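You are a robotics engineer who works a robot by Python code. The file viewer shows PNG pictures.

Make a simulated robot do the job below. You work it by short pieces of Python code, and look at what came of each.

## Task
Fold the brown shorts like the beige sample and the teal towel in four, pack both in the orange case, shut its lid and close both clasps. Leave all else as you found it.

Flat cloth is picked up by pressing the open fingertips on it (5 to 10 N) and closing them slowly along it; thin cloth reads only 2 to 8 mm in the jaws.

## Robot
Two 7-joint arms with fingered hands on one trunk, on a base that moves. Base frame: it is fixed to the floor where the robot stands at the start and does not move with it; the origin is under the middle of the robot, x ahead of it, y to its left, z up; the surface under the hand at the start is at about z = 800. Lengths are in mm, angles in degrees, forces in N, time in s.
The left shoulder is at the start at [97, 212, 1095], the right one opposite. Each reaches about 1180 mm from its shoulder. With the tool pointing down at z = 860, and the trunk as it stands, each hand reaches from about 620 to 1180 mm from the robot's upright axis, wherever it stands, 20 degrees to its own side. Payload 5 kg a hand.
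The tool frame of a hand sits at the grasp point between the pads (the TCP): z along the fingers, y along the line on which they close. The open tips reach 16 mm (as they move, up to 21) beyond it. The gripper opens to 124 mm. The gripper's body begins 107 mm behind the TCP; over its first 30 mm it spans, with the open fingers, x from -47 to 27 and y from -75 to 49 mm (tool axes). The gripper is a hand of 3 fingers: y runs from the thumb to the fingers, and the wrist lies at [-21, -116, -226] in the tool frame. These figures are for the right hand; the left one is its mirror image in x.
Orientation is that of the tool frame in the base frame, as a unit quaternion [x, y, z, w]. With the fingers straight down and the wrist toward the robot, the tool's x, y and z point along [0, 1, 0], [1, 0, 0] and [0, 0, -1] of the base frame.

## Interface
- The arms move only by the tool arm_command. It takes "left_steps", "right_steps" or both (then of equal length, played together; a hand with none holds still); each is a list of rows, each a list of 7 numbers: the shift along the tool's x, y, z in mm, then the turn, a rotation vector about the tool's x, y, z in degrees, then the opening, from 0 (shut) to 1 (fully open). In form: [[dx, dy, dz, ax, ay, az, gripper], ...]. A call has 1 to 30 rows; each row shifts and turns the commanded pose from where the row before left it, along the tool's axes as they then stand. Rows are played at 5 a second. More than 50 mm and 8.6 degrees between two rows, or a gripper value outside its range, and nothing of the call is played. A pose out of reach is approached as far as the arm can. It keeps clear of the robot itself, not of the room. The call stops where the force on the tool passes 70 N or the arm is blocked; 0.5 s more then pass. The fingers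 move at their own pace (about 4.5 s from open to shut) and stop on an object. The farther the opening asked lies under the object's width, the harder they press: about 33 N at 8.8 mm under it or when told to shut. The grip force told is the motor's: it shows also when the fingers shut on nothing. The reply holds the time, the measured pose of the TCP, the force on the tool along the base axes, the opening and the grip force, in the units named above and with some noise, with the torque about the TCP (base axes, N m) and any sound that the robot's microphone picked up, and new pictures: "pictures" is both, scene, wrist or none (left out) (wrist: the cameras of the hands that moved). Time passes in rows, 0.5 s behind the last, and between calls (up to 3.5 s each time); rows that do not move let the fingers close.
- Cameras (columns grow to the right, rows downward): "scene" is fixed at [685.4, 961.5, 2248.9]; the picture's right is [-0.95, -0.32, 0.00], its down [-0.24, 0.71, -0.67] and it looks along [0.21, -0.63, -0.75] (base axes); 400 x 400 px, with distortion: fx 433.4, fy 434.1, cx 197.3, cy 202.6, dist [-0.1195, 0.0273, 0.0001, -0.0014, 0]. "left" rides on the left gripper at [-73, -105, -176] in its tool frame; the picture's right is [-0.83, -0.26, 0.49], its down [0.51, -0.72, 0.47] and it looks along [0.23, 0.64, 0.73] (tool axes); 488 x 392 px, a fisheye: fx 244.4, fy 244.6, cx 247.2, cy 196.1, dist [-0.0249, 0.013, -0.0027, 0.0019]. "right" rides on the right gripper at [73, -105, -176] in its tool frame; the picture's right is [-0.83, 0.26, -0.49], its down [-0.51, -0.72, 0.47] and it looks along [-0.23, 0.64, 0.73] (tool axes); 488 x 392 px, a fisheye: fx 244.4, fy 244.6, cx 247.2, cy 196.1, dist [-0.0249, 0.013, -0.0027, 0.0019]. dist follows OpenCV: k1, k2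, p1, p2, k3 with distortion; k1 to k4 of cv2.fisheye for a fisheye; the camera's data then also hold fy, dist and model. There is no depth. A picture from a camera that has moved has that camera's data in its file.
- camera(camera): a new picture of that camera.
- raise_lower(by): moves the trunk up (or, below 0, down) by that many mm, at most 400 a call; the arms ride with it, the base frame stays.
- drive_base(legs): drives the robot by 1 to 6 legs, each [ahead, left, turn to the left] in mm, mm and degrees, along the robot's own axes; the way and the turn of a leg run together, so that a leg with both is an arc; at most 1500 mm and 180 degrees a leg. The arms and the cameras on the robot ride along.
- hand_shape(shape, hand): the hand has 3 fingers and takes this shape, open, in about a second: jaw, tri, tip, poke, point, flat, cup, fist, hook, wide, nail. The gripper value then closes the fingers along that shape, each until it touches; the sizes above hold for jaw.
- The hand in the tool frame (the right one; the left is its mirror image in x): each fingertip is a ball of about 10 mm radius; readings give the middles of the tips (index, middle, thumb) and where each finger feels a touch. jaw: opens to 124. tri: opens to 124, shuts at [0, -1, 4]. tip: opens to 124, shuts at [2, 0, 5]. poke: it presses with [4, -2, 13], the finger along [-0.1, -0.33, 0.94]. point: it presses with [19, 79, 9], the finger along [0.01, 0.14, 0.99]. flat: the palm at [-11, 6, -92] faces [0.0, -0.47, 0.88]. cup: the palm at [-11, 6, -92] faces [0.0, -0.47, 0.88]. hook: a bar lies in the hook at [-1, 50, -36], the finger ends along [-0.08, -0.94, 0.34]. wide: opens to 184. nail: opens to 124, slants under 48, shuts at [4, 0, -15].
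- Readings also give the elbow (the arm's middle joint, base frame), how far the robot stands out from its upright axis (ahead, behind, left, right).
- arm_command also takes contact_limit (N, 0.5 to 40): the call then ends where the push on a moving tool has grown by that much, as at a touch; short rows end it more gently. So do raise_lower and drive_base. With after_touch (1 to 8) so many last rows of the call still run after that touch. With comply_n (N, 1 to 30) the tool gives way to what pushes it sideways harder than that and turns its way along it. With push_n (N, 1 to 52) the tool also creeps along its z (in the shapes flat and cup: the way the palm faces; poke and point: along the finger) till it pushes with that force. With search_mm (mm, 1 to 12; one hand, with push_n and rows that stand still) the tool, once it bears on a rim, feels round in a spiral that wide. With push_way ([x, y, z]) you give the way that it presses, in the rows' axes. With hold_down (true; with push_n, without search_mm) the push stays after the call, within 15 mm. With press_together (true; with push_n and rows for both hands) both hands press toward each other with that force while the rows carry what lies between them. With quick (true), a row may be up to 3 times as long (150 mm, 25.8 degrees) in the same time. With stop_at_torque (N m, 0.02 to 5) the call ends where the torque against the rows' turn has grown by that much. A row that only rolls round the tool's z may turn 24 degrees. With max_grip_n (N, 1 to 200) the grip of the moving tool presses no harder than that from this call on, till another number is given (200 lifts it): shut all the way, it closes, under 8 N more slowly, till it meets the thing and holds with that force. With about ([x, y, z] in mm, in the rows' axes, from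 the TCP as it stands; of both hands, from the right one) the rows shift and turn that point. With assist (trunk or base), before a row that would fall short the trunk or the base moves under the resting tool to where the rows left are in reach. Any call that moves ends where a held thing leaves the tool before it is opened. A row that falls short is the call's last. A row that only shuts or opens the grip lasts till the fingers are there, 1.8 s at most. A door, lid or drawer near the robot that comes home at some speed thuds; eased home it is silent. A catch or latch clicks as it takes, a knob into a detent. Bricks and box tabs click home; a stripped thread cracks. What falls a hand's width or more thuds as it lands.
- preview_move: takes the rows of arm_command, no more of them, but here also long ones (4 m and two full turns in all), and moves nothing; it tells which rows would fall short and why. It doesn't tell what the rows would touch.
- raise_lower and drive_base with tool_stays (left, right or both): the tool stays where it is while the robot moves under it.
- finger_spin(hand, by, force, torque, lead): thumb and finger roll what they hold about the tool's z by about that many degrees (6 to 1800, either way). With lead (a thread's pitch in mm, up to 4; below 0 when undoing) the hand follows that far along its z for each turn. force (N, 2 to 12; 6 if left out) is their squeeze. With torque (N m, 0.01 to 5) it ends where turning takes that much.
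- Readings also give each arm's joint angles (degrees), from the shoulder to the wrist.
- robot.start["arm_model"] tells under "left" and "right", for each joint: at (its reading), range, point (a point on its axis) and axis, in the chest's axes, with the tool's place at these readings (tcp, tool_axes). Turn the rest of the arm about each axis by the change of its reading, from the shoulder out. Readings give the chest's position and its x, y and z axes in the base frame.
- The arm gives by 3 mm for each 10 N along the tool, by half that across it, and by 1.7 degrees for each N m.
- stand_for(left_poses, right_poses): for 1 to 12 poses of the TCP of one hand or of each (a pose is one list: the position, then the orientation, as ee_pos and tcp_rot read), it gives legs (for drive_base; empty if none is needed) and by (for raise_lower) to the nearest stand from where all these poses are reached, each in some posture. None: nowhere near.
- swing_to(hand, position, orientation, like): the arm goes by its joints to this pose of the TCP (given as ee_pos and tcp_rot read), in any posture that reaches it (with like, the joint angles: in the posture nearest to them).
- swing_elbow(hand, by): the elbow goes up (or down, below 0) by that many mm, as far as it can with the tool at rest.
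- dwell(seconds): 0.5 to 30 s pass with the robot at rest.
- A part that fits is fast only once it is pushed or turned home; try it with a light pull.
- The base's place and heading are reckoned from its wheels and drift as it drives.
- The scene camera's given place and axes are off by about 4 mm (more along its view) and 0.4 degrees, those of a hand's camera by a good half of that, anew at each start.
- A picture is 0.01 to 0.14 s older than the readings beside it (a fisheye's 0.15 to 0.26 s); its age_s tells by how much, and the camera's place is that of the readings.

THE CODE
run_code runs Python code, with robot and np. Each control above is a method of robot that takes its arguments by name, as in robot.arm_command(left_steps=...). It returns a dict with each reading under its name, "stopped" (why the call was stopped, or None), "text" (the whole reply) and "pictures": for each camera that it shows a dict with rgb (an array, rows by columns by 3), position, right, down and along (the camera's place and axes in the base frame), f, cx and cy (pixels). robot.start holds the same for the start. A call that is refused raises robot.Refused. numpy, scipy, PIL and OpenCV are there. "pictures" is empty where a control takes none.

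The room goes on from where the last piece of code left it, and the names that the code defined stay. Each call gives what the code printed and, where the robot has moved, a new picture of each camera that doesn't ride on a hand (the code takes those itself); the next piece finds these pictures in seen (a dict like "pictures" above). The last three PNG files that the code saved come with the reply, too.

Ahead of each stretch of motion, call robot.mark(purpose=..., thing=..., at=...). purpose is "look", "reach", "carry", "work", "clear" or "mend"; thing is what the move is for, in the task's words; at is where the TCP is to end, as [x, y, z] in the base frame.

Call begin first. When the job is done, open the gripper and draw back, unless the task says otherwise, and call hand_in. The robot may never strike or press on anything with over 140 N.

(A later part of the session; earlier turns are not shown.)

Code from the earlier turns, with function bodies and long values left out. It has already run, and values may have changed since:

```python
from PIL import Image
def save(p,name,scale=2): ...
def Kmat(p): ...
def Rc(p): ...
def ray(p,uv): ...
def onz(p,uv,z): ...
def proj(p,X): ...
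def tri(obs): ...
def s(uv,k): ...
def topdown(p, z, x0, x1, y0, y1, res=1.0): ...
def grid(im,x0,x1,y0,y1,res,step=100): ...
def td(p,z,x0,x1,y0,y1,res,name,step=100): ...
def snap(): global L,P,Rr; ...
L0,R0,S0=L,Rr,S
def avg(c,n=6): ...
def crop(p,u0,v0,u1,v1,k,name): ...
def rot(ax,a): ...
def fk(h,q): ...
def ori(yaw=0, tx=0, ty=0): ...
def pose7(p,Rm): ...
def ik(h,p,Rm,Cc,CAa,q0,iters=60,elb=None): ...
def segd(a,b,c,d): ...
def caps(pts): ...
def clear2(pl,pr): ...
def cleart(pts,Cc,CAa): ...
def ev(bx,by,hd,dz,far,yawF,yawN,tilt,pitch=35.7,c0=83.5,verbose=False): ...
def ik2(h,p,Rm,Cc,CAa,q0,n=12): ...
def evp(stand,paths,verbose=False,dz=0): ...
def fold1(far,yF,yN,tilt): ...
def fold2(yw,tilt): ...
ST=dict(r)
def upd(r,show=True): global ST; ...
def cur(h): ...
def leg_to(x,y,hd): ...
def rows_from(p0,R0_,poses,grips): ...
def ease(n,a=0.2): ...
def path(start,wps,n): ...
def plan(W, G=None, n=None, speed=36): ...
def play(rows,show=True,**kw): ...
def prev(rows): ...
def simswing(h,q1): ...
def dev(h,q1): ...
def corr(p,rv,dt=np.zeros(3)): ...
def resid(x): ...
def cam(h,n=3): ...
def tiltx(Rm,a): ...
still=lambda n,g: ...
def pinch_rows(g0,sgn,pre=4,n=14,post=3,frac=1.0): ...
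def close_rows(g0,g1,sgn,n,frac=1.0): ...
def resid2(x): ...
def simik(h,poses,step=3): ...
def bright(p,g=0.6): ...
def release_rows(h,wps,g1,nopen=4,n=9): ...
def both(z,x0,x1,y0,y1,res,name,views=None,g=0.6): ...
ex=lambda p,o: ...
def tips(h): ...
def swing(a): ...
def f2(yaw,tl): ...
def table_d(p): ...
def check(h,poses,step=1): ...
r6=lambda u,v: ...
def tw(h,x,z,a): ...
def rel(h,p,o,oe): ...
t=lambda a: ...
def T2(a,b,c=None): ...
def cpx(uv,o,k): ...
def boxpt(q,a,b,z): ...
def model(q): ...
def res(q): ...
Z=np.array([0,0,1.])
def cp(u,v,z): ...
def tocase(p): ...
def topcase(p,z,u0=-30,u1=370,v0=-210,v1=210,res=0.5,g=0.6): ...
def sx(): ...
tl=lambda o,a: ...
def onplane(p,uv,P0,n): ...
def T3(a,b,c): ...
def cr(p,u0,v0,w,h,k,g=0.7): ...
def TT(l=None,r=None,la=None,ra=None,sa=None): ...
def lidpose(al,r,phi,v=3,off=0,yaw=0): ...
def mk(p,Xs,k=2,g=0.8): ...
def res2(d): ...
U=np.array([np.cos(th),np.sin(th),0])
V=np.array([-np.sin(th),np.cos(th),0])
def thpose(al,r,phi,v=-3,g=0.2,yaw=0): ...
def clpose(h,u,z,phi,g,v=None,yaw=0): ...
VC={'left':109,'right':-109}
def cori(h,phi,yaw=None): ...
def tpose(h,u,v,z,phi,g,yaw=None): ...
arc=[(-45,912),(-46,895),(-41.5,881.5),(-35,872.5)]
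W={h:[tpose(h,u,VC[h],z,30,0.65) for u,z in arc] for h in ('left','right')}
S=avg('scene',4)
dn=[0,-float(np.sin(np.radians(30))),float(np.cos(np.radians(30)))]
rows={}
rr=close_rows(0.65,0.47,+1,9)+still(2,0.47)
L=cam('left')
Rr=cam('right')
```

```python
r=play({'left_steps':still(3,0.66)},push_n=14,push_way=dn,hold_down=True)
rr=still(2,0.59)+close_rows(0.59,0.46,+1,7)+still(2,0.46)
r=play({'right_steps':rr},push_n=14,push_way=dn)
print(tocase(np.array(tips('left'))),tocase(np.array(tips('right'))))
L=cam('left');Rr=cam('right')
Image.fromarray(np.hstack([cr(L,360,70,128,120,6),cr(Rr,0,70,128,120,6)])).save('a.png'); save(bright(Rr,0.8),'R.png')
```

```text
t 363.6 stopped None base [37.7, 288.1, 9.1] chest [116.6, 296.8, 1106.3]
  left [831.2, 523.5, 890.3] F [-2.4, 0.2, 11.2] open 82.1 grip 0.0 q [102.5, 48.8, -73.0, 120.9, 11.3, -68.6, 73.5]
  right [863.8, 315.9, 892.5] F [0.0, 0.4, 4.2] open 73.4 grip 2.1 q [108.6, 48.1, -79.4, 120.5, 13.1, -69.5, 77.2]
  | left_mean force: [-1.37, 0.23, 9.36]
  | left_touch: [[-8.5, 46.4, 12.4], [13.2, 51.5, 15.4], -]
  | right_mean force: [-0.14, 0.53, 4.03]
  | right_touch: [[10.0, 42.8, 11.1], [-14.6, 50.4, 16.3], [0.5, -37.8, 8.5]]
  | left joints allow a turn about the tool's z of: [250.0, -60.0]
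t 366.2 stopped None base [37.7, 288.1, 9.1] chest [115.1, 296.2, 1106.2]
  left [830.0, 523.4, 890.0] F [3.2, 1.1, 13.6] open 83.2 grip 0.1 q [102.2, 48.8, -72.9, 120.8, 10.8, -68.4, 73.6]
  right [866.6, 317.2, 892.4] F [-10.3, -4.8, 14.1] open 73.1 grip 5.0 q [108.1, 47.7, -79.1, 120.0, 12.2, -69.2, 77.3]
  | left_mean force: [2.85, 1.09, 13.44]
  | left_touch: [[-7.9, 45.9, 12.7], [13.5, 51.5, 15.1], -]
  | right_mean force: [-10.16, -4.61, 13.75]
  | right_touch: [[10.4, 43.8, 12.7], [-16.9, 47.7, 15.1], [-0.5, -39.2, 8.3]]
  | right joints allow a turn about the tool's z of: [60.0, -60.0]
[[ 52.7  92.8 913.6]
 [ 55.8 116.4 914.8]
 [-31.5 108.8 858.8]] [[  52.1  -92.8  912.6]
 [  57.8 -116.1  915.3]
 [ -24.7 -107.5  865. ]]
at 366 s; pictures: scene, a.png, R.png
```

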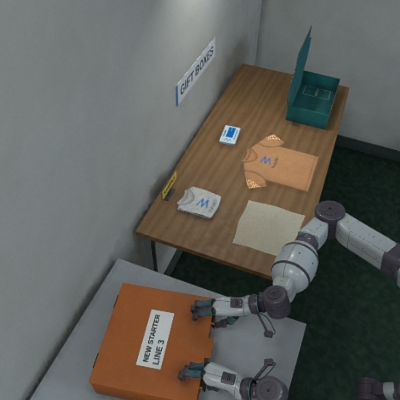

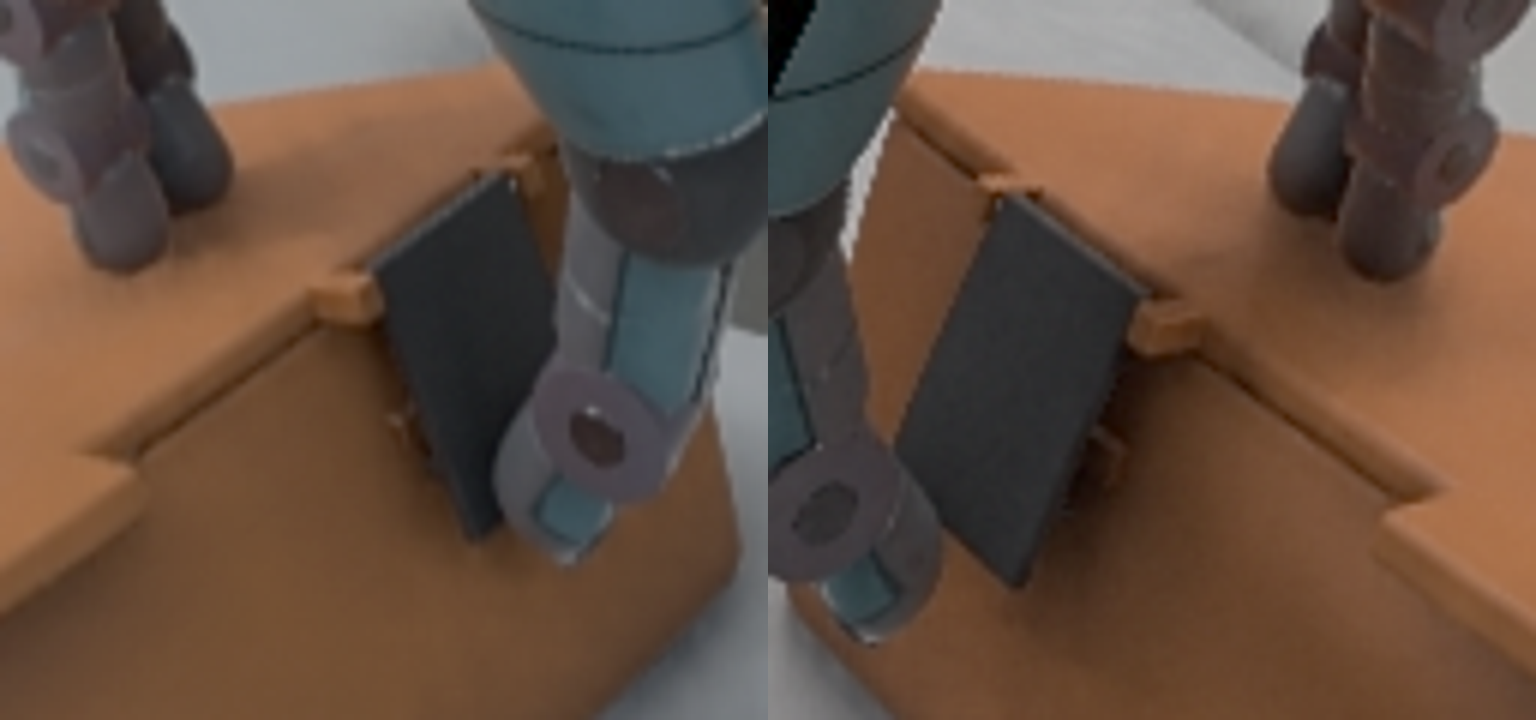

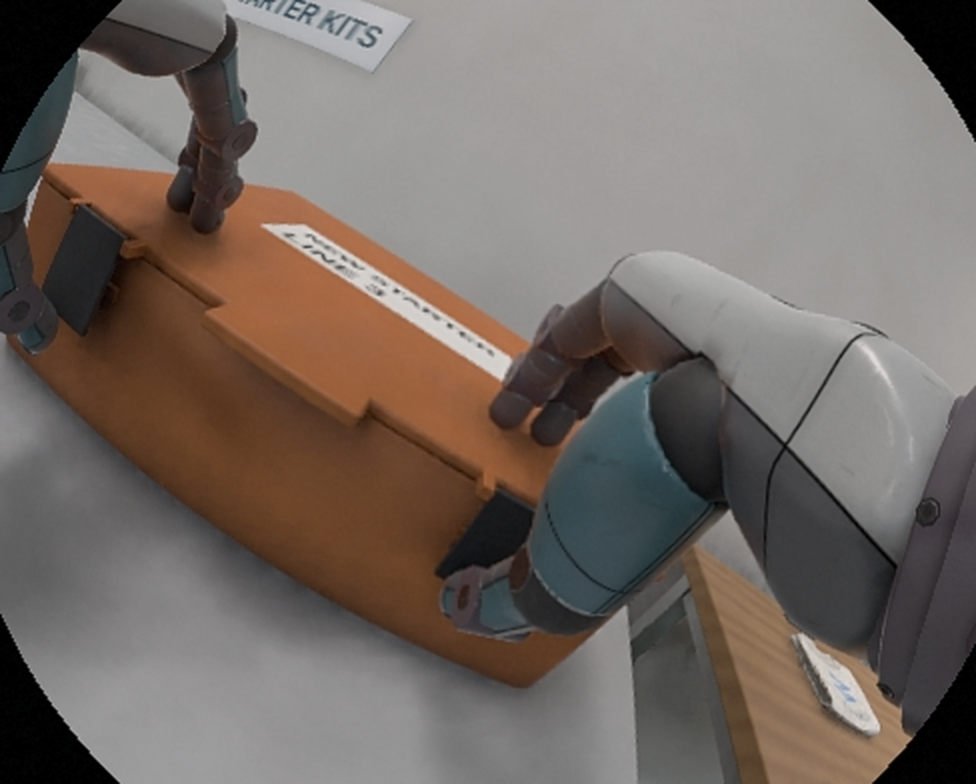

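```python
r=play({'left_steps':still(4,0.66)},push_n=25,push_way=dn,hold_down=True)
p,o=cur('right'); up=o.T@(Z*3.0-U*1.5)
r=play({'right_steps':[[*map(float,up/3),-5/3,0,0,0.59]]*3},about=[0,-47,3])
print(tocase(np.array(tips('right'))))
p,o=cur('right'); fw=o.T@(U*1.2)
r=play({'right_steps':[[*map(float,fw),0,0,0,0.59]]*8+still(2,0.59)},contact_limit=25)
print(tocase(np.array(tips('left'))),tocase(np.array(tips('right'))))
L=cam('left');Rr=cam('right')
Image.fromarray(np.hstack([cr(L,360,70,128,120,6),cr(Rr,0,70,128,120,6)])).save('a.png'); save(bright(Rr,0.8),'R.png')
```

```text
t 367.6 stopped None base [37.7, 288.1, 9.1] chest [114.1, 295.8, 1106.5]
  left [830.0, 523.4, 888.3] F [2.1, 1.2, 22.5] open 83.5 grip 0.0 q [101.4, 48.8, -72.9, 121.0, 8.8, -68.0, 74.2]
  right [866.4, 317.1, 892.4] F [-8.4, -4.1, 13.3] open 73.1 grip 4.9 q [108.1, 47.7, -79.2, 119.9, 12.2, -69.2, 77.3]
  | left_mean force: [1.92, 1.42, 20.97]
  | left_touch: [[-9.3, 47.5, 10.6], [14.0, 53.1, 16.5], -]
  | right_mean force: [-8.93, -4.24, 13.17]
  | right_touch: [[11.1, 44.7, 12.9], [-16.0, 48.1, 14.9], [-0.7, -40.0, 8.9]]
  | left joints allow a turn about the tool's z of: [250.0, -60.0]
t 368.6 stopped None base [37.7, 288.1, 9.1] chest [115.5, 296.4, 1106.4]
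  left [831.3, 522.6, 888.8] F [0.3, 0.9, 26.2] open 82.4 grip 0.1 q [101.4, 48.7, -72.8, 121.0, 8.4, -68.1, 74.3]
  right [864.6, 315.9, 891.5] F [-2.6, 0.3, 2.5] open 72.7 grip 0.1 q [106.1, 48.2, -78.9, 121.1, 6.5, -68.7, 79.2]
  | left_touch: [[-8.4, 46.3, 11.9], [14.7, 50.7, 16.7], -]
  | right_touch: [-, -, [0.7, -40.6, 8.9]]
  | right joints allow a turn about the tool's z of: [60.0, -70.0]
[[  48.6  -93.9  914.2]
 [  51.8 -117.3  915.9]
 [ -26.5 -108.1  860.6]]
t 371.1 stopped None base [37.7, 288.0, 9.1] chest [115.0, 296.2, 1106.4]
  left [831.4, 523.0, 889.2] F [4.0, 1.0, 26.3] open 82.1 grip 0.2 q [101.5, 48.7, -72.8, 120.9, 8.8, -68.1, 74.1]
  right [870.6, 318.4, 891.6] F [-11.8, -2.0, 1.4] open 72.4 grip 0.1 q [106.2, 47.7, -78.7, 120.0, 7.3, -68.2, 78.5]
  | left_mean force: [3.46, 1.55, 26.37]
  | left_touch: [[-9.0, 46.6, 12.4], [13.6, 51.3, 15.8], -]
  | right_mean force: [-10.86, -1.85, 1.57]
  | right_touch: [-, [-16.6, 44.4, 16.1], [-1.2, -42.6, 7.6]]
  | right joints allow a turn about the tool's z of: [100.0, -70.0]
  | heard: click
[[ 53.2  91.1 913.7]
 [ 55.9 116.5 913.7]
 [-29.5 108.3 857.1]] [[  55.   -92.2  914. ]
 [  58.3 -115.6  915.7]
 [ -21.5 -106.5  859.7]]
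at 371 s; pictures: scene, a.png, R.png
```

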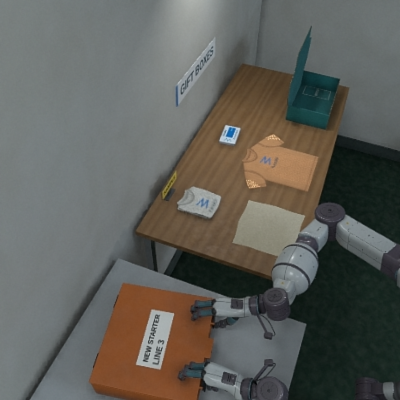

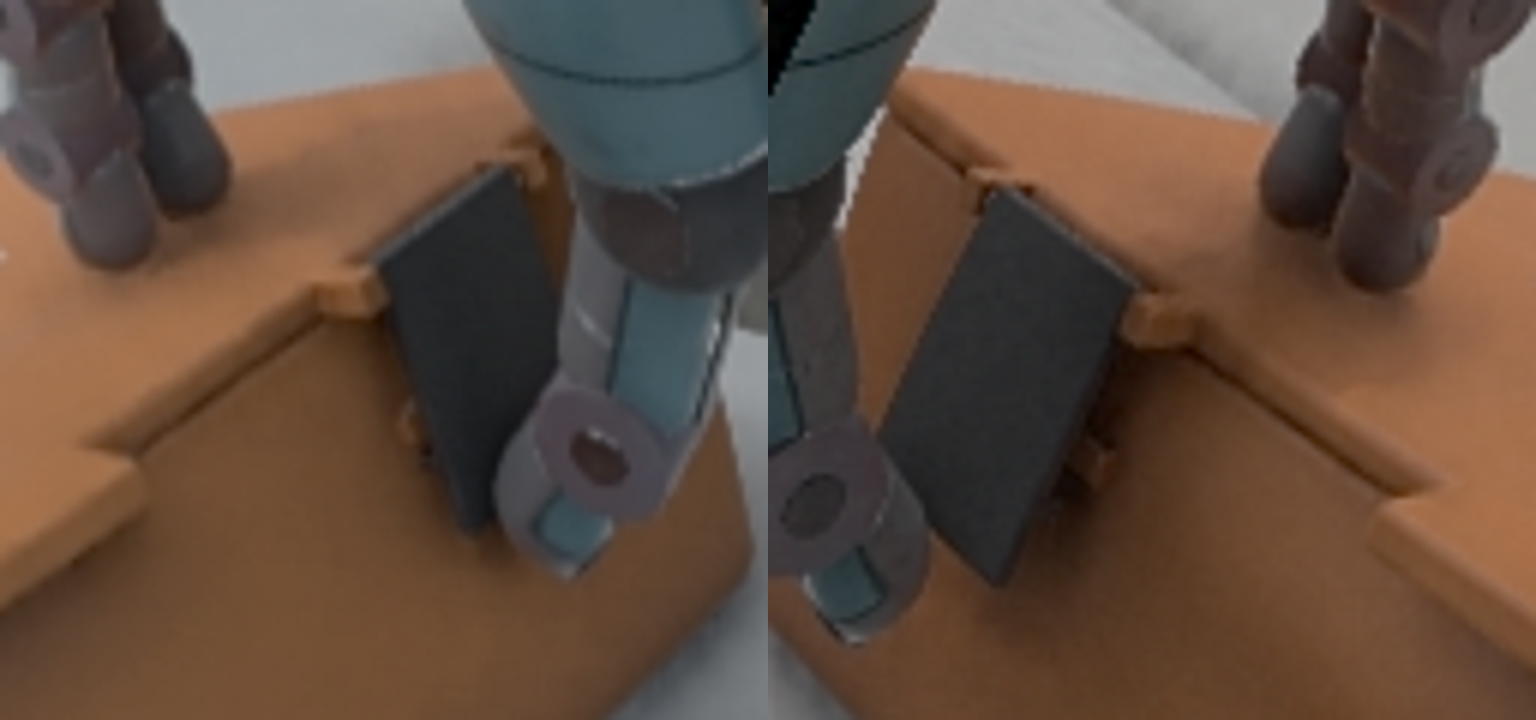

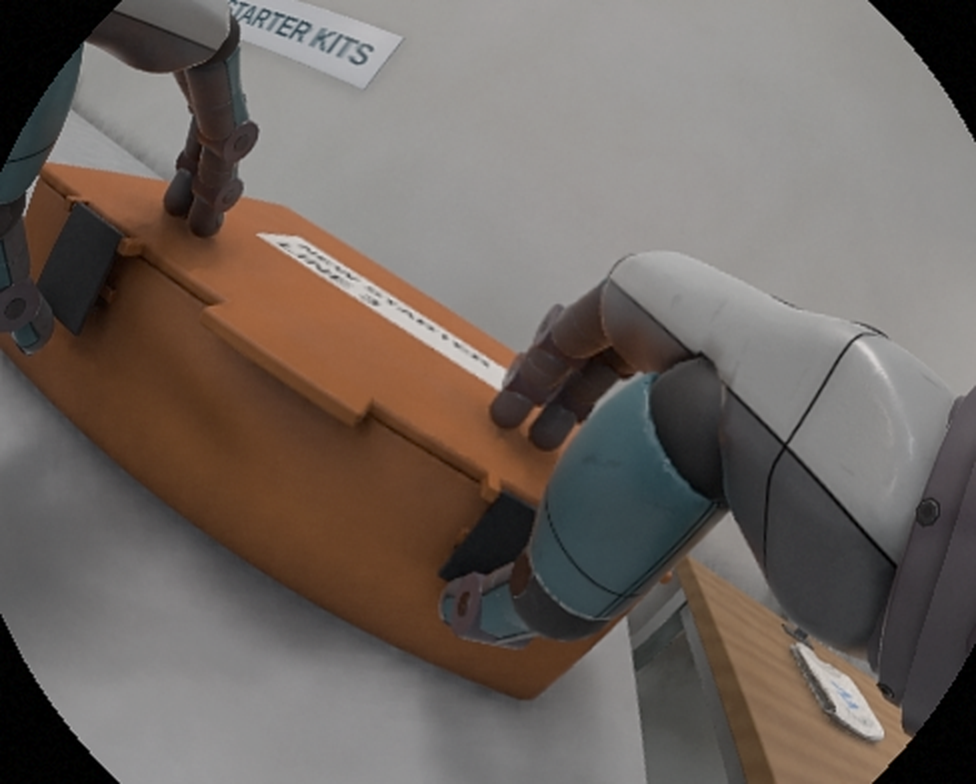

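```python
def clang(p,uvh,uvt,v):
    a=tocase(onplane(p,uvh,cp(0,v,0),V)); b=tocase(onplane(p,uvt,cp(0,v,0),V)); return a,b,round(float(np.degrees(np.arctan2(a[2]-b[2],a[0]-b[0]))),1)
print('right',clang(L,cpx((378,268),(360,70),6),cpx((472,540),(360,70),6),-91))
print('left',clang(Rr,cpx((1135-768,290),(0,70),6),cpx((998-768,588),(0,70),6),91))
robot.mark(purpose='work',thing='left clasp',at=[float(x) for x in cur('left')[0]+U*10+Z*5])
p,o=cur('right'); bk=o.T@(-U*4+Z*0.5)
play({'right_steps':[[*map(float,bk),1.2,0,0,0.59]]*3},show=False)
dR=[float(x) for x in cur('right')[1].T@(-Z)]
play({'right_steps':still(5,0.59)},push_n=24,push_way=dR,hold_down=True)
p,o=cur('left'); up=cori('left',30).T@(Z*11.0-U*1.0)
play({'left_steps':[[*map(float,up/3),-1,0,0,0.66]]*3},about=[0,-51,3])
print(tocase(np.array(tips('left'))),tocase(np.array(tips('right'))))
```

```text
right (array([-14.6, -91. , 903.1]), array([-14. , -91. , 857.5]), 90.8)
left (array([-10.2,  91. , 906.8]), array([-19.8,  91. , 861.3]), 78.1)
t 374.0 stopped None base [37.7, 288.1, 9.1] chest [114.1, 296.4, 1106.8]
  left [831.8, 523.2, 889.6] F [7.0, 1.6, 24.9] open 82.4 grip 0.1 q [101.6, 48.6, -72.8, 120.7, 9.1, -68.0, 73.9]
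  right [862.2, 315.9, 890.4] F [-4.3, -0.1, 20.2] open 73.1 grip 0.1 q [106.4, 48.1, -79.1, 121.1, 7.8, -69.2, 78.5]
  | left_mean force: [6.35, 1.72, 25.13]
  | left_touch: [[-7.4, 45.9, 12.4], [13.3, 51.1, 16.4], -]
  | right_mean force: [-3.74, 0.17, 16.05]
  | right_touch: [[8.0, 42.3, 11.1], [-13.4, 46.9, 15.1], -]
  | right joints allow a turn about the tool's z of: [60.0, -70.0]
t 375.1 stopped None base [37.7, 288.1, 9.1] chest [114.6, 296.5, 1106.7]
  left [827.5, 522.9, 895.6] F [2.9, -0.4, 12.5] open 76.3 grip 0.0 q [101.0, 49.1, -72.3, 121.9, 7.5, -67.9, 74.5]
  right [862.7, 316.1, 890.9] F [-4.3, -0.3, 23.9] open 72.0 grip 0.0 q [106.3, 48.1, -79.0, 121.2, 7.2, -69.2, 78.6]
  | left_touch: [-, [14.1, 36.6, 14.5], -]
  | right_touch: [[8.2, 39.6, 11.3], [-12.4, 46.6, 14.7], -]
  | left joints allow a turn about the tool's z of: [70.0, -60.0]
[[ 48.7  92.6 921. ]
 [ 41.7 116.8 915.2]
 [-33.4 109.9 862.2]] [[  46.5  -93.2  914.1]
 [  50.2 -116.6  915.5]
 [ -27.1 -107.9  860. ]]
at 375 s; pictures: scene
```

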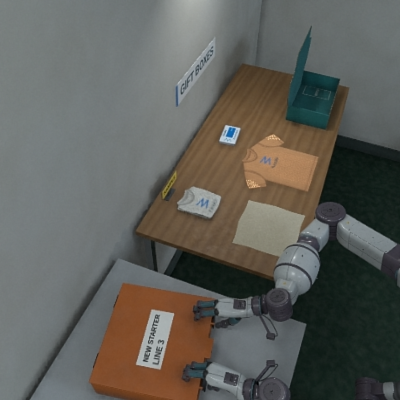

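```python
p,o=cur('left'); up=o.T@(Z*3.0)
play({'left_steps':[[*map(float,up/3),-1.3,0,0,0.66]]*3},about=[0,-51,3])
tp=tocase(np.array(tips('left'))); print(tp)
if abs(ST['left_contact_force'][2])<4:
    p,o=cur('left'); d=U*(-15.5-tp[2,0])+Z*(865.5-tp[2,2]); n=12; fw=o.T@d/n
    play({'left_steps':[[*map(float,fw),0,0,0,0.66]]*n+still(2,0.66)},contact_limit=25)
    print(tocase(np.array(tips('left'))),tocase(np.array(tips('right'))))
L=cam('left');Rr=cam('right')
Image.fromarray(np.hstack([cr(L,360,70,128,120,6),cr(Rr,0,70,128,120,6)])).save('a.png'); save(bright(L,0.8),'L.png')
```

```text
t 377.0 stopped None base [37.7, 288.1, 9.1] chest [115.4, 296.8, 1106.5]
  left [827.0, 522.2, 890.3] F [0.0, -0.2, -0.1] open 81.4 grip 0.1 q [99.1, 49.2, -72.2, 122.4, 3.0, -67.4, 76.2]
  right [863.5, 316.4, 891.4] F [-3.8, 0.0, 25.1] open 71.3 grip 0.1 q [106.3, 48.2, -79.0, 121.2, 7.1, -69.1, 78.6]
  | right_touch: [[7.6, 39.9, 10.8], [-12.9, 45.1, 15.1], -]
  | left joints allow a turn about the tool's z of: [70.0, -90.0]
[[ 47.   92.3 917.6]
 [ 49.  116.5 917.9]
 [-32.6 108.8 855.3]]
t 380.3 stopped None base [37.7, 288.1, 9.1] chest [115.1, 296.9, 1106.7]
  left [841.3, 524.6, 899.8] F [-6.4, -0.5, -3.0] open 82.8 grip 0.1 q [100.7, 48.5, -72.2, 120.4, 4.9, -66.4, 75.4]
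  right [863.9, 315.9, 891.6] F [-1.9, 0.1, 25.0] open 71.3 grip 0.2 q [106.3, 48.2, -79.0, 121.1, 7.3, -69.1, 78.5]
  | left_mean force: [-5.3, -0.52, -2.5]
  | left_touch: [-, -, [0.6, -48.2, 9.1]]
  | right_mean force: [-2.08, -0.3, 24.93]
  | right_touch: [[9.2, 40.1, 11.5], [-12.7, 44.8, 15.2], -]
  | left joints allow a turn about the tool's z of: [70.0, -70.0]
[[ 61.7  92.4 926.9]
 [ 63.7 116.6 927.1]
 [-20.7 108.9 863.5]] [[  48.3  -93.   914.3]
 [  50.3 -116.1  915.5]
 [ -26.  -108.3  860.7]]
at 380 s; pictures: scene, a.png, L.png
```

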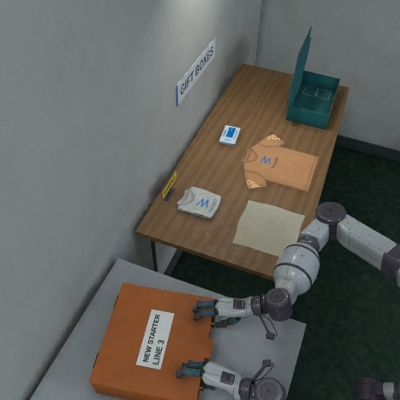

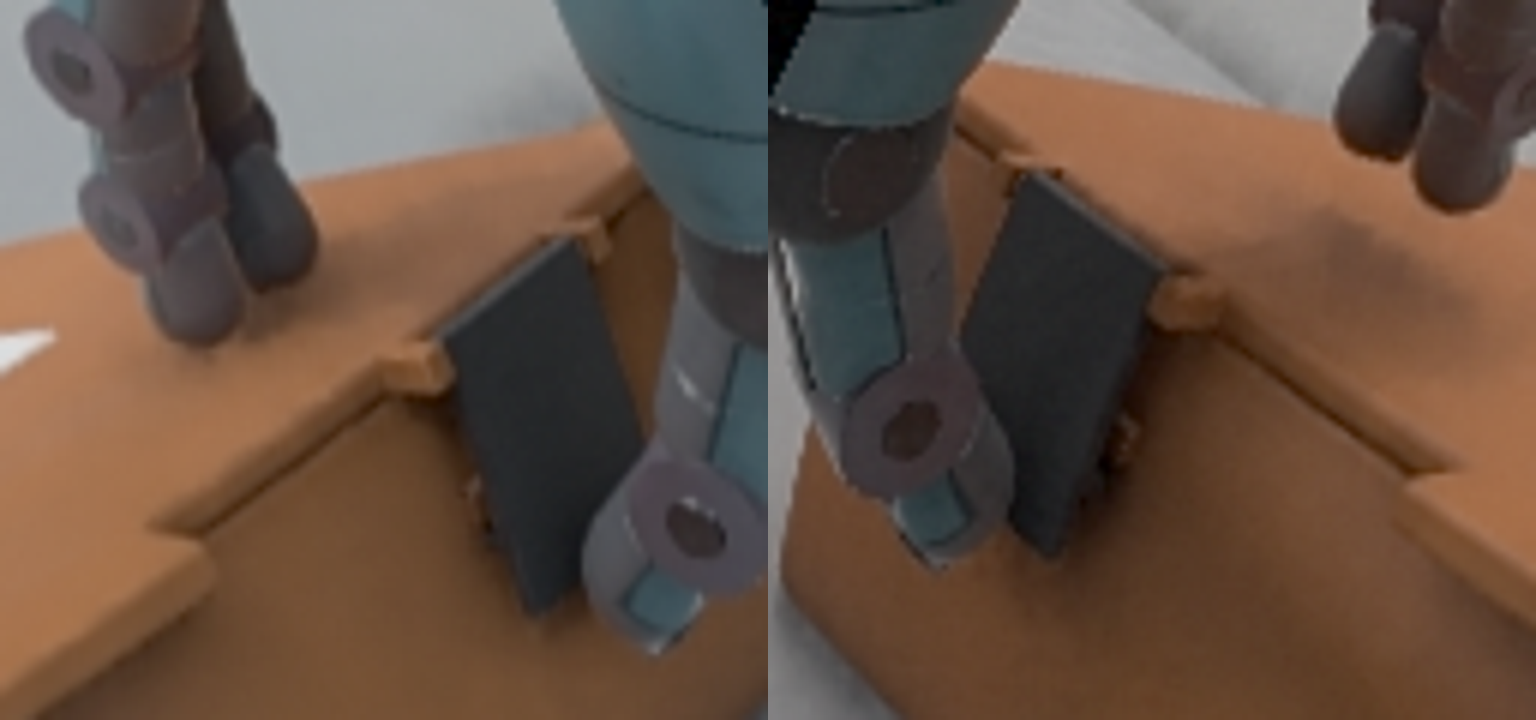

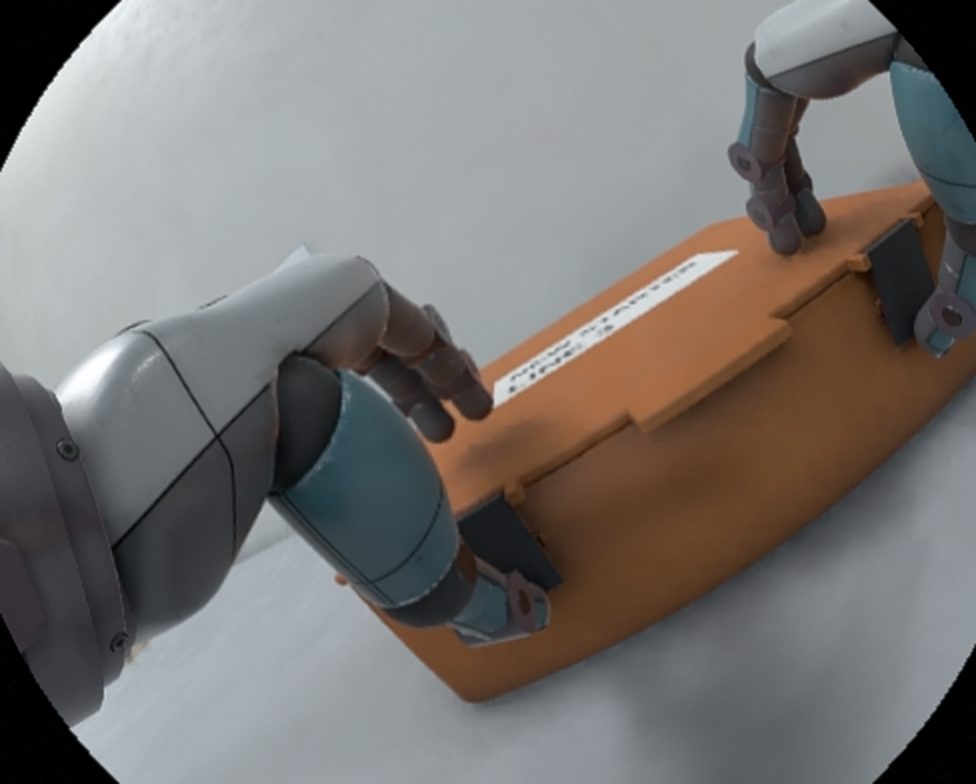

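```python
p,o=cur('left'); fw=o.T@(U*1.0-Z*0.15)
play({'left_steps':[[*map(float,fw),0,0,0,0.66]]*6+still(2,0.66)},contact_limit=20)
print(tocase(np.array(tips('left'))),tocase(np.array(tips('right'))))
L=cam('left');Rr=cam('right')
Image.fromarray(np.hstack([cr(L,360,70,128,120,6),cr(Rr,0,70,128,120,6)])).save('a.png'); save(bright(L,0.8),'L.png')
```

```text
t 382.4 stopped None base [37.7, 288.1, 9.1] chest [114.5, 297.0, 1107.0]
  left [844.8, 524.6, 899.3] F [-13.8, -1.5, -3.5] open 82.8 grip 0.0 q [100.9, 48.3, -72.1, 119.7, 5.6, -66.2, 75.0]
  right [863.8, 316.1, 891.5] F [-1.1, 0.6, 24.1] open 72.4 grip 0.0 q [106.3, 48.2, -79.0, 121.0, 7.4, -69.0, 78.4]
  | left_mean force: [-13.25, -1.39, -3.16]
  | left_touch: [-, -, [1.1, -48.2, 8.4]]
  | right_mean force: [-0.83, 0.69, 24.2]
  | right_touch: [[7.9, 39.7, 11.9], [-12.7, 44.4, 15.5], -]
  | left joints allow a turn about the tool's z of: [70.0, -70.0]
  | heard: click
[[ 65.3  91.8 926.1]
 [ 67.3 116.  926.4]
 [-16.8 107.9 864.4]] [[  48.6  -93.4  913.5]
 [  50.5 -116.7  915.4]
 [ -26.  -108.2  860.6]]
at 382 s; pictures: scene, a.png, L.png
```

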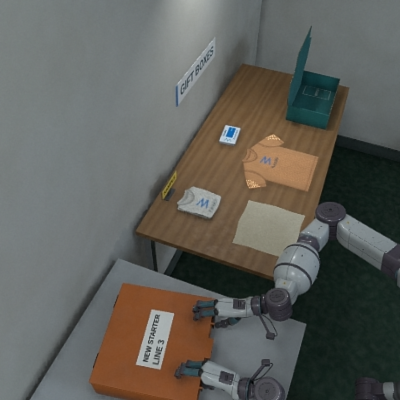

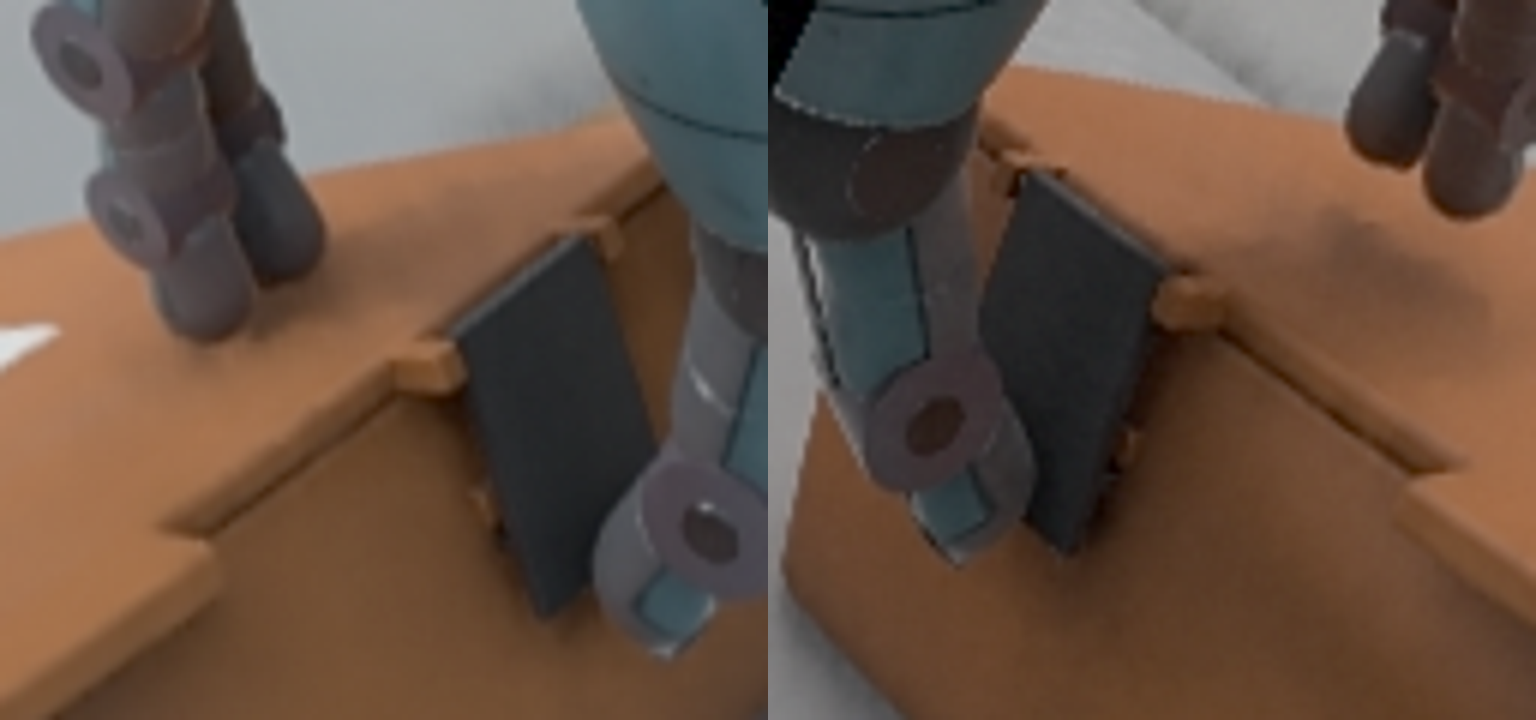

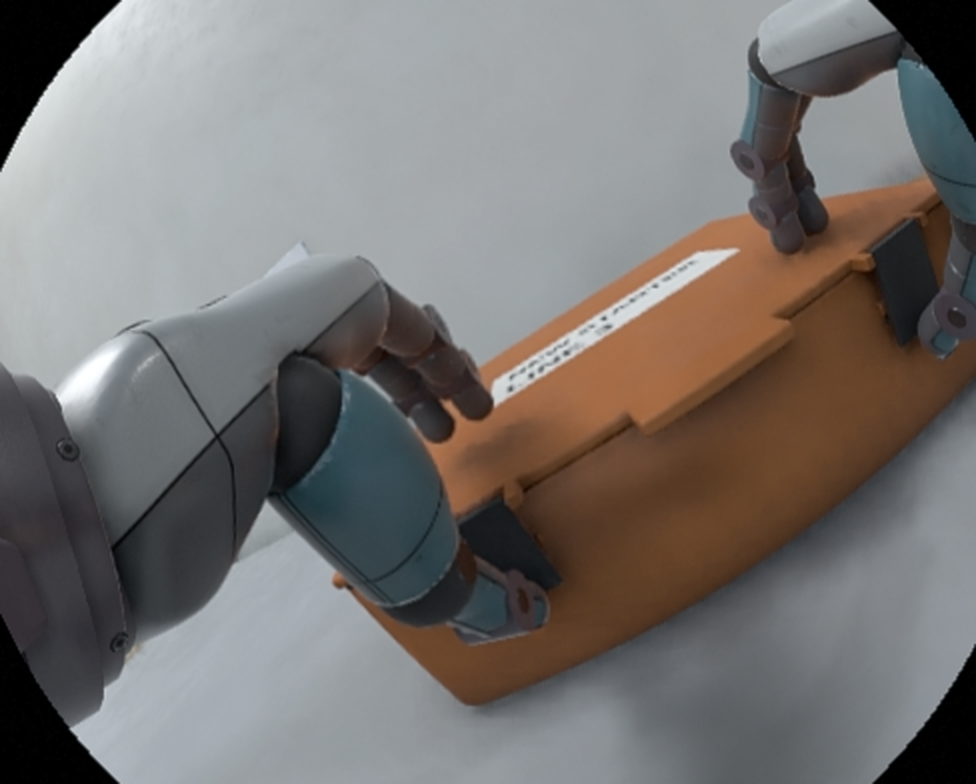

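```python
print('right',clang(L,cpx((455,342),(360,70),6),cpx((545,618),(360,70),6),-91))
print('left',clang(Rr,cpx((1166-768,276),(0,70),6),cpx((1068-768,555),(0,70),6),91))
robot.mark(purpose='clear',thing='orange case',at=[float(x) for x in cur('right')[0]-U*110+Z*70])
pl,ol=cur('left'); pr,orr=cur('right')
W={'left':[(pl-U*14+Z*1,ol),(pl-U*40+Z*14,ol),(pl-U*75+Z*35,ol)],
   'right':[(pr-U*5+Z*12,orr),(pr-U*35+Z*28,orr),(pr-U*68+Z*48,orr)]}
play(plan(W,{'left':0.8,'right':0.8},n=9))
L=cam('left',5);Rr=cam('right',5)
save(bright(L,0.75),'L.png'); save(bright(Rr,0.75),'R.png')
```

```text
right (array([-13.1, -91. , 902.5]), array([-12.8, -91. , 857.8]), 90.4)
left (array([-10. ,  91. , 906.3]), array([-10.1,  91. , 860.6]), 89.9)
t 385.4 stopped None base [37.7, 288.1, 9.1] chest [118.5, 297.0, 1106.1]
  left [774.7, 513.9, 934.4] F [0.0, 0.2, -0.2] open 100.1 grip 0.1 q [101.7, 51.9, -70.9, 131.3, 7.1, -74.4, 75.6]
  right [801.6, 306.2, 927.0] F [0.1, 0.5, 0.0] open 97.9 grip 0.0 q [108.7, 50.8, -76.6, 130.6, 14.4, -77.0, 77.3]
  | left joints allow a turn about the tool's z of: [280.0, -50.0]
  | right joints allow a turn about the tool's z of: [50.0, -260.0]
at 385 s; pictures: scene, L.png, R.png
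```

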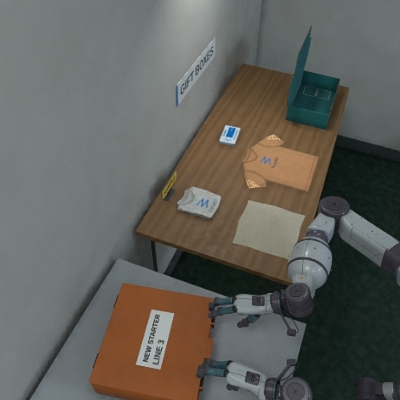

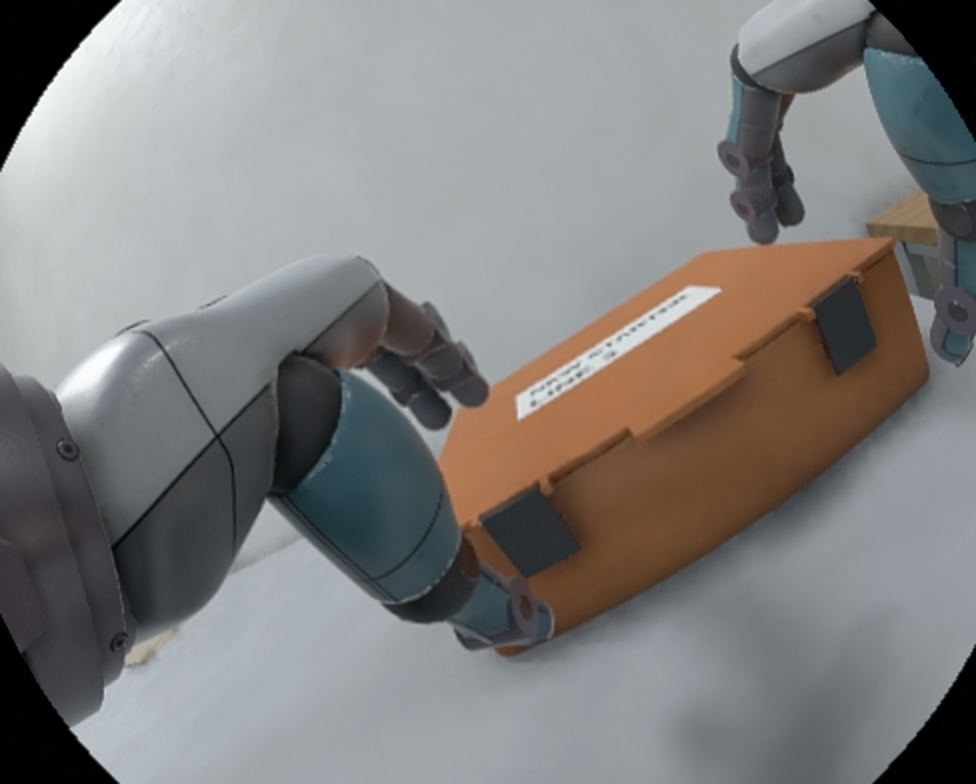

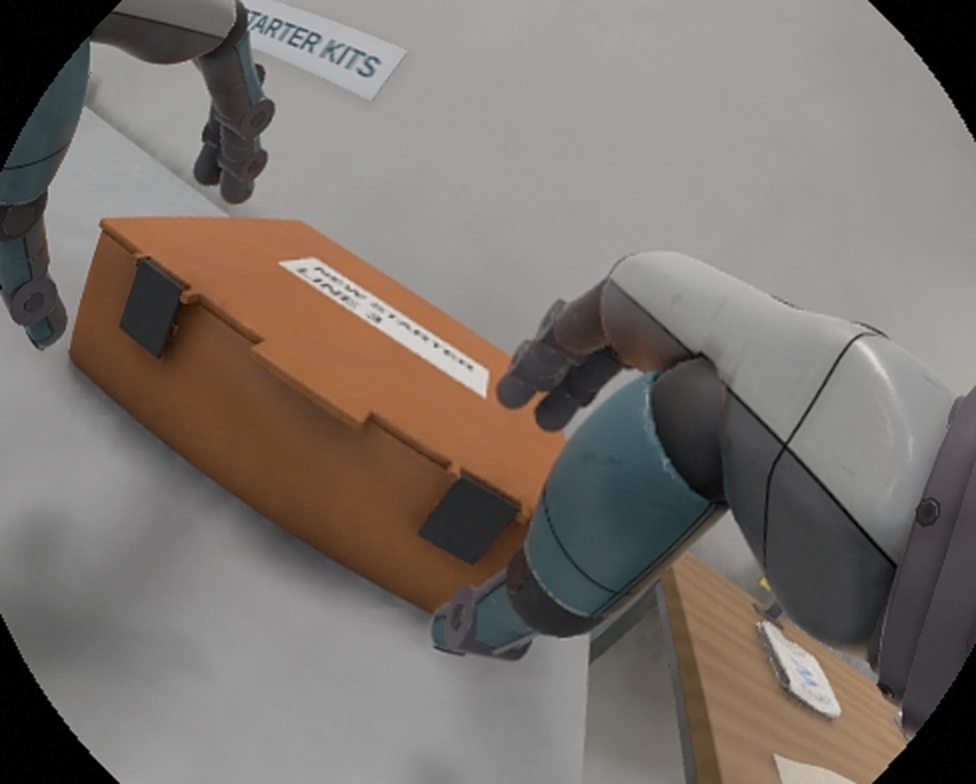

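```python
Image.fromarray(np.hstack([cr(L,390,125,64,72,11),cr(Rr,48,120,64,72,11)])).save('a.png')
print('right',clang(L,s((811,307),2),s((838,376),2),-91),'left',clang(Rr,s((186,286),2),s((162,359),2),91))
pl,ol=cur('left'); pr,orr=cur('right')
W={'left':[(pl-U*55+V*45+Z*110,tl(ori(9),-22))],'right':[(pr-U*60-V*45+Z*118,tl(ori(9),-22))]}
rows=plan(W,{'left':1,'right':1},n=8); o=prev(rows); print(o['text'][:40])
if 'every row is in reach' in o['text']:
    robot.mark(purpose='clear',thing='orange case',at=[float(x) for x in W['right'][0][0]])
    play(rows)
L=cam('left',5);Rr=cam('right',5);S=avg('scene',5)
save(bright(L,0.75),'L.png')
Image.fromarray(np.hstack([np.array(Image.fromarray(p['rgb']).resize((800,800),Image.LANCZOS)) for p in (S0,S)])).save('c.png')
```

```text
right (array([-13. , -91. , 904.3]), array([-13.8, -91. , 858.5]), 89.0) left (array([ -8.2,  91. , 907.6]), array([ -6.1,  91. , 857.7]), 92.4)
8 rows; every row is in reach
left fingertips at the last pose, as now bent (base frame): [[770.0, 551.0, 1062.0], [766.0, 575.0, 1061.0], [660.0, 542.0, 1018.0]]
right fingertips at the last pose, as now bent (base frame): [[804.0, 269.0, 1062.0], [807.0, 245.0, 1062.0], [695.0, 244.0, 1018.0]]
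every row is in reach
left fingertips at
t 387.5 stopped None base [37.7, 288.1, 9.1] chest [118.6, 296.9, 1105.4]
  left [713.4, 549.7, 1043.7] F [0.5, -0.1, -0.5] open 117.0 grip 0.0 q [115.9, 53.6, -61.2, 132.7, 42.7, -91.0, 68.1]
  right [749.3, 251.7, 1044.4] F [0.5, -0.2, 0.7] open 116.6 grip 0.1 q [122.0, 54.0, -67.8, 134.1, 44.0, -90.6, 72.3]
  | left joints allow a turn about the tool's z of: [240.0, -90.0]
  | right joints allow a turn about the tool's z of: [90.0, -240.0]
at 393 s; pictures: scene, a.png, L.png, c.png
```

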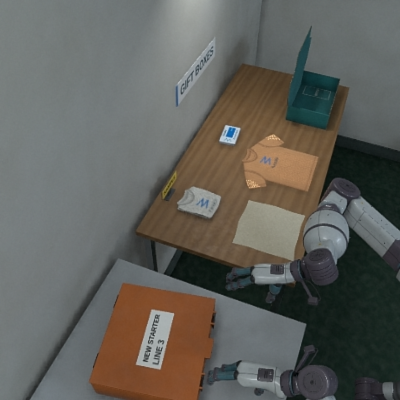

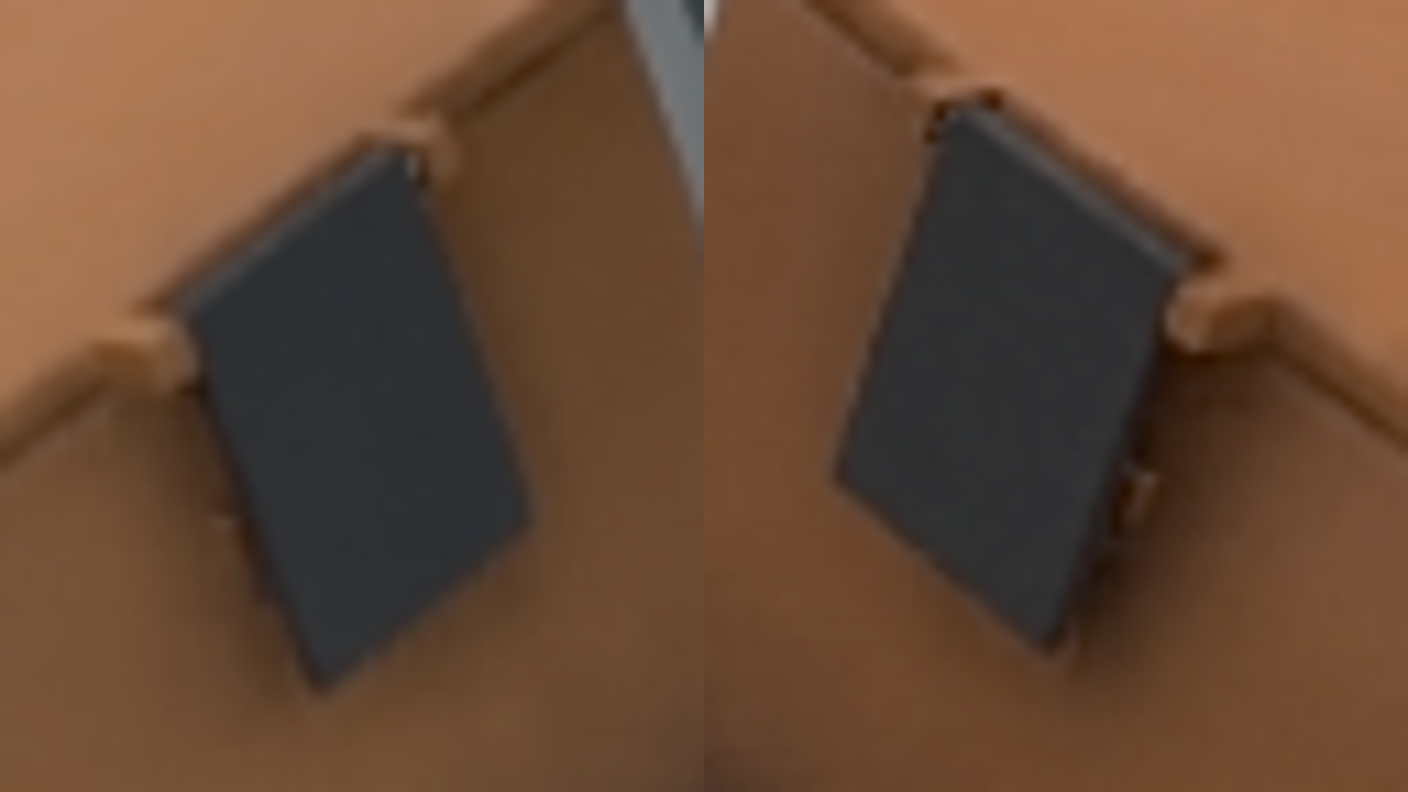

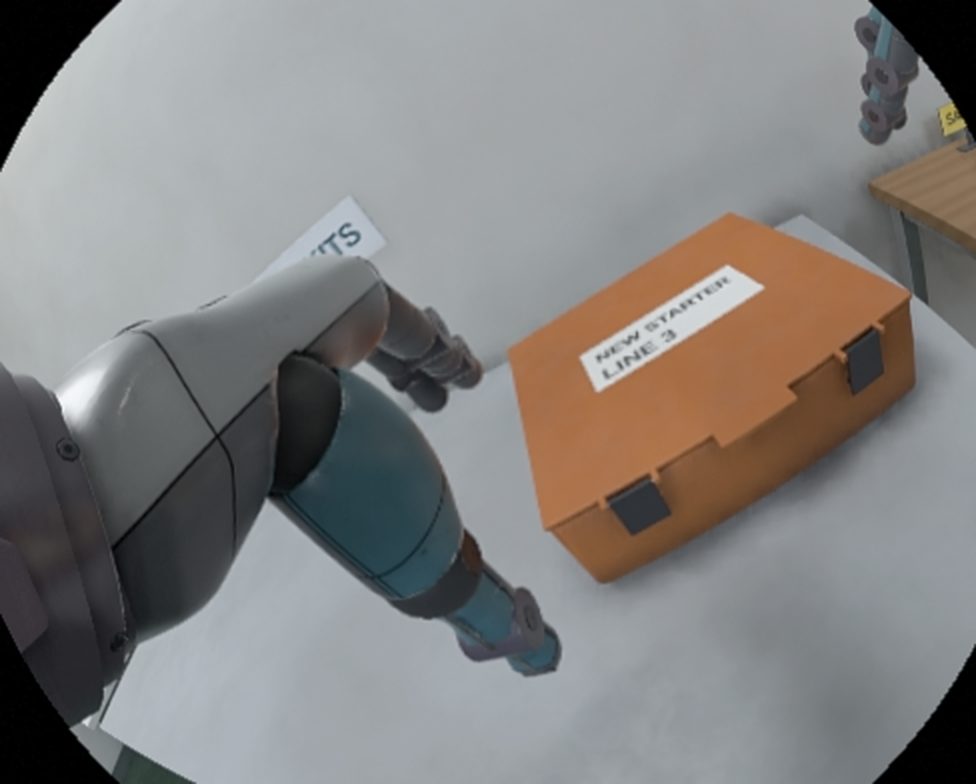

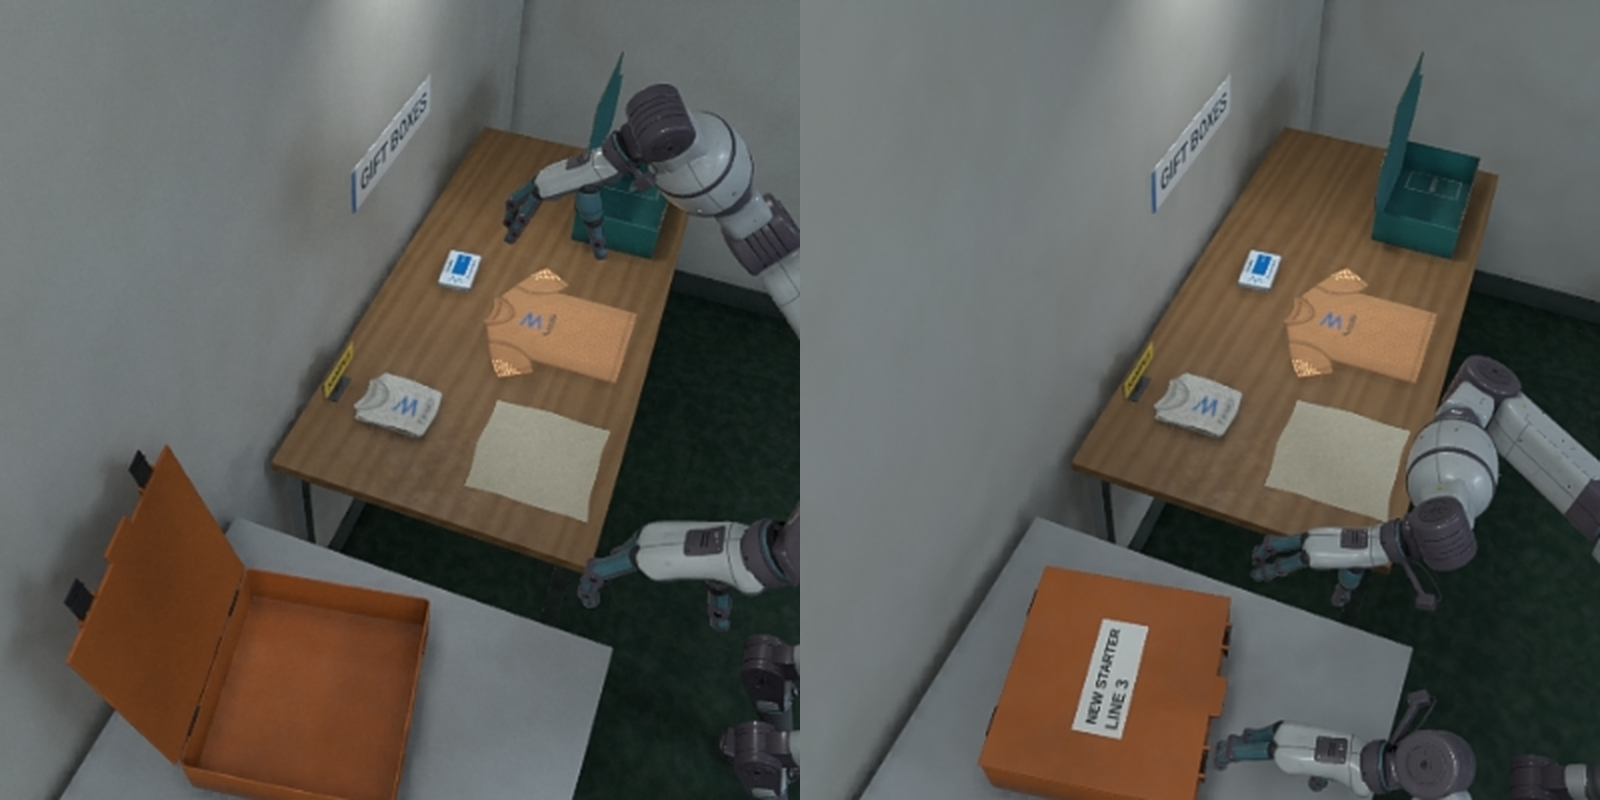

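Request:
hand_in()

```text
Handed in.
```

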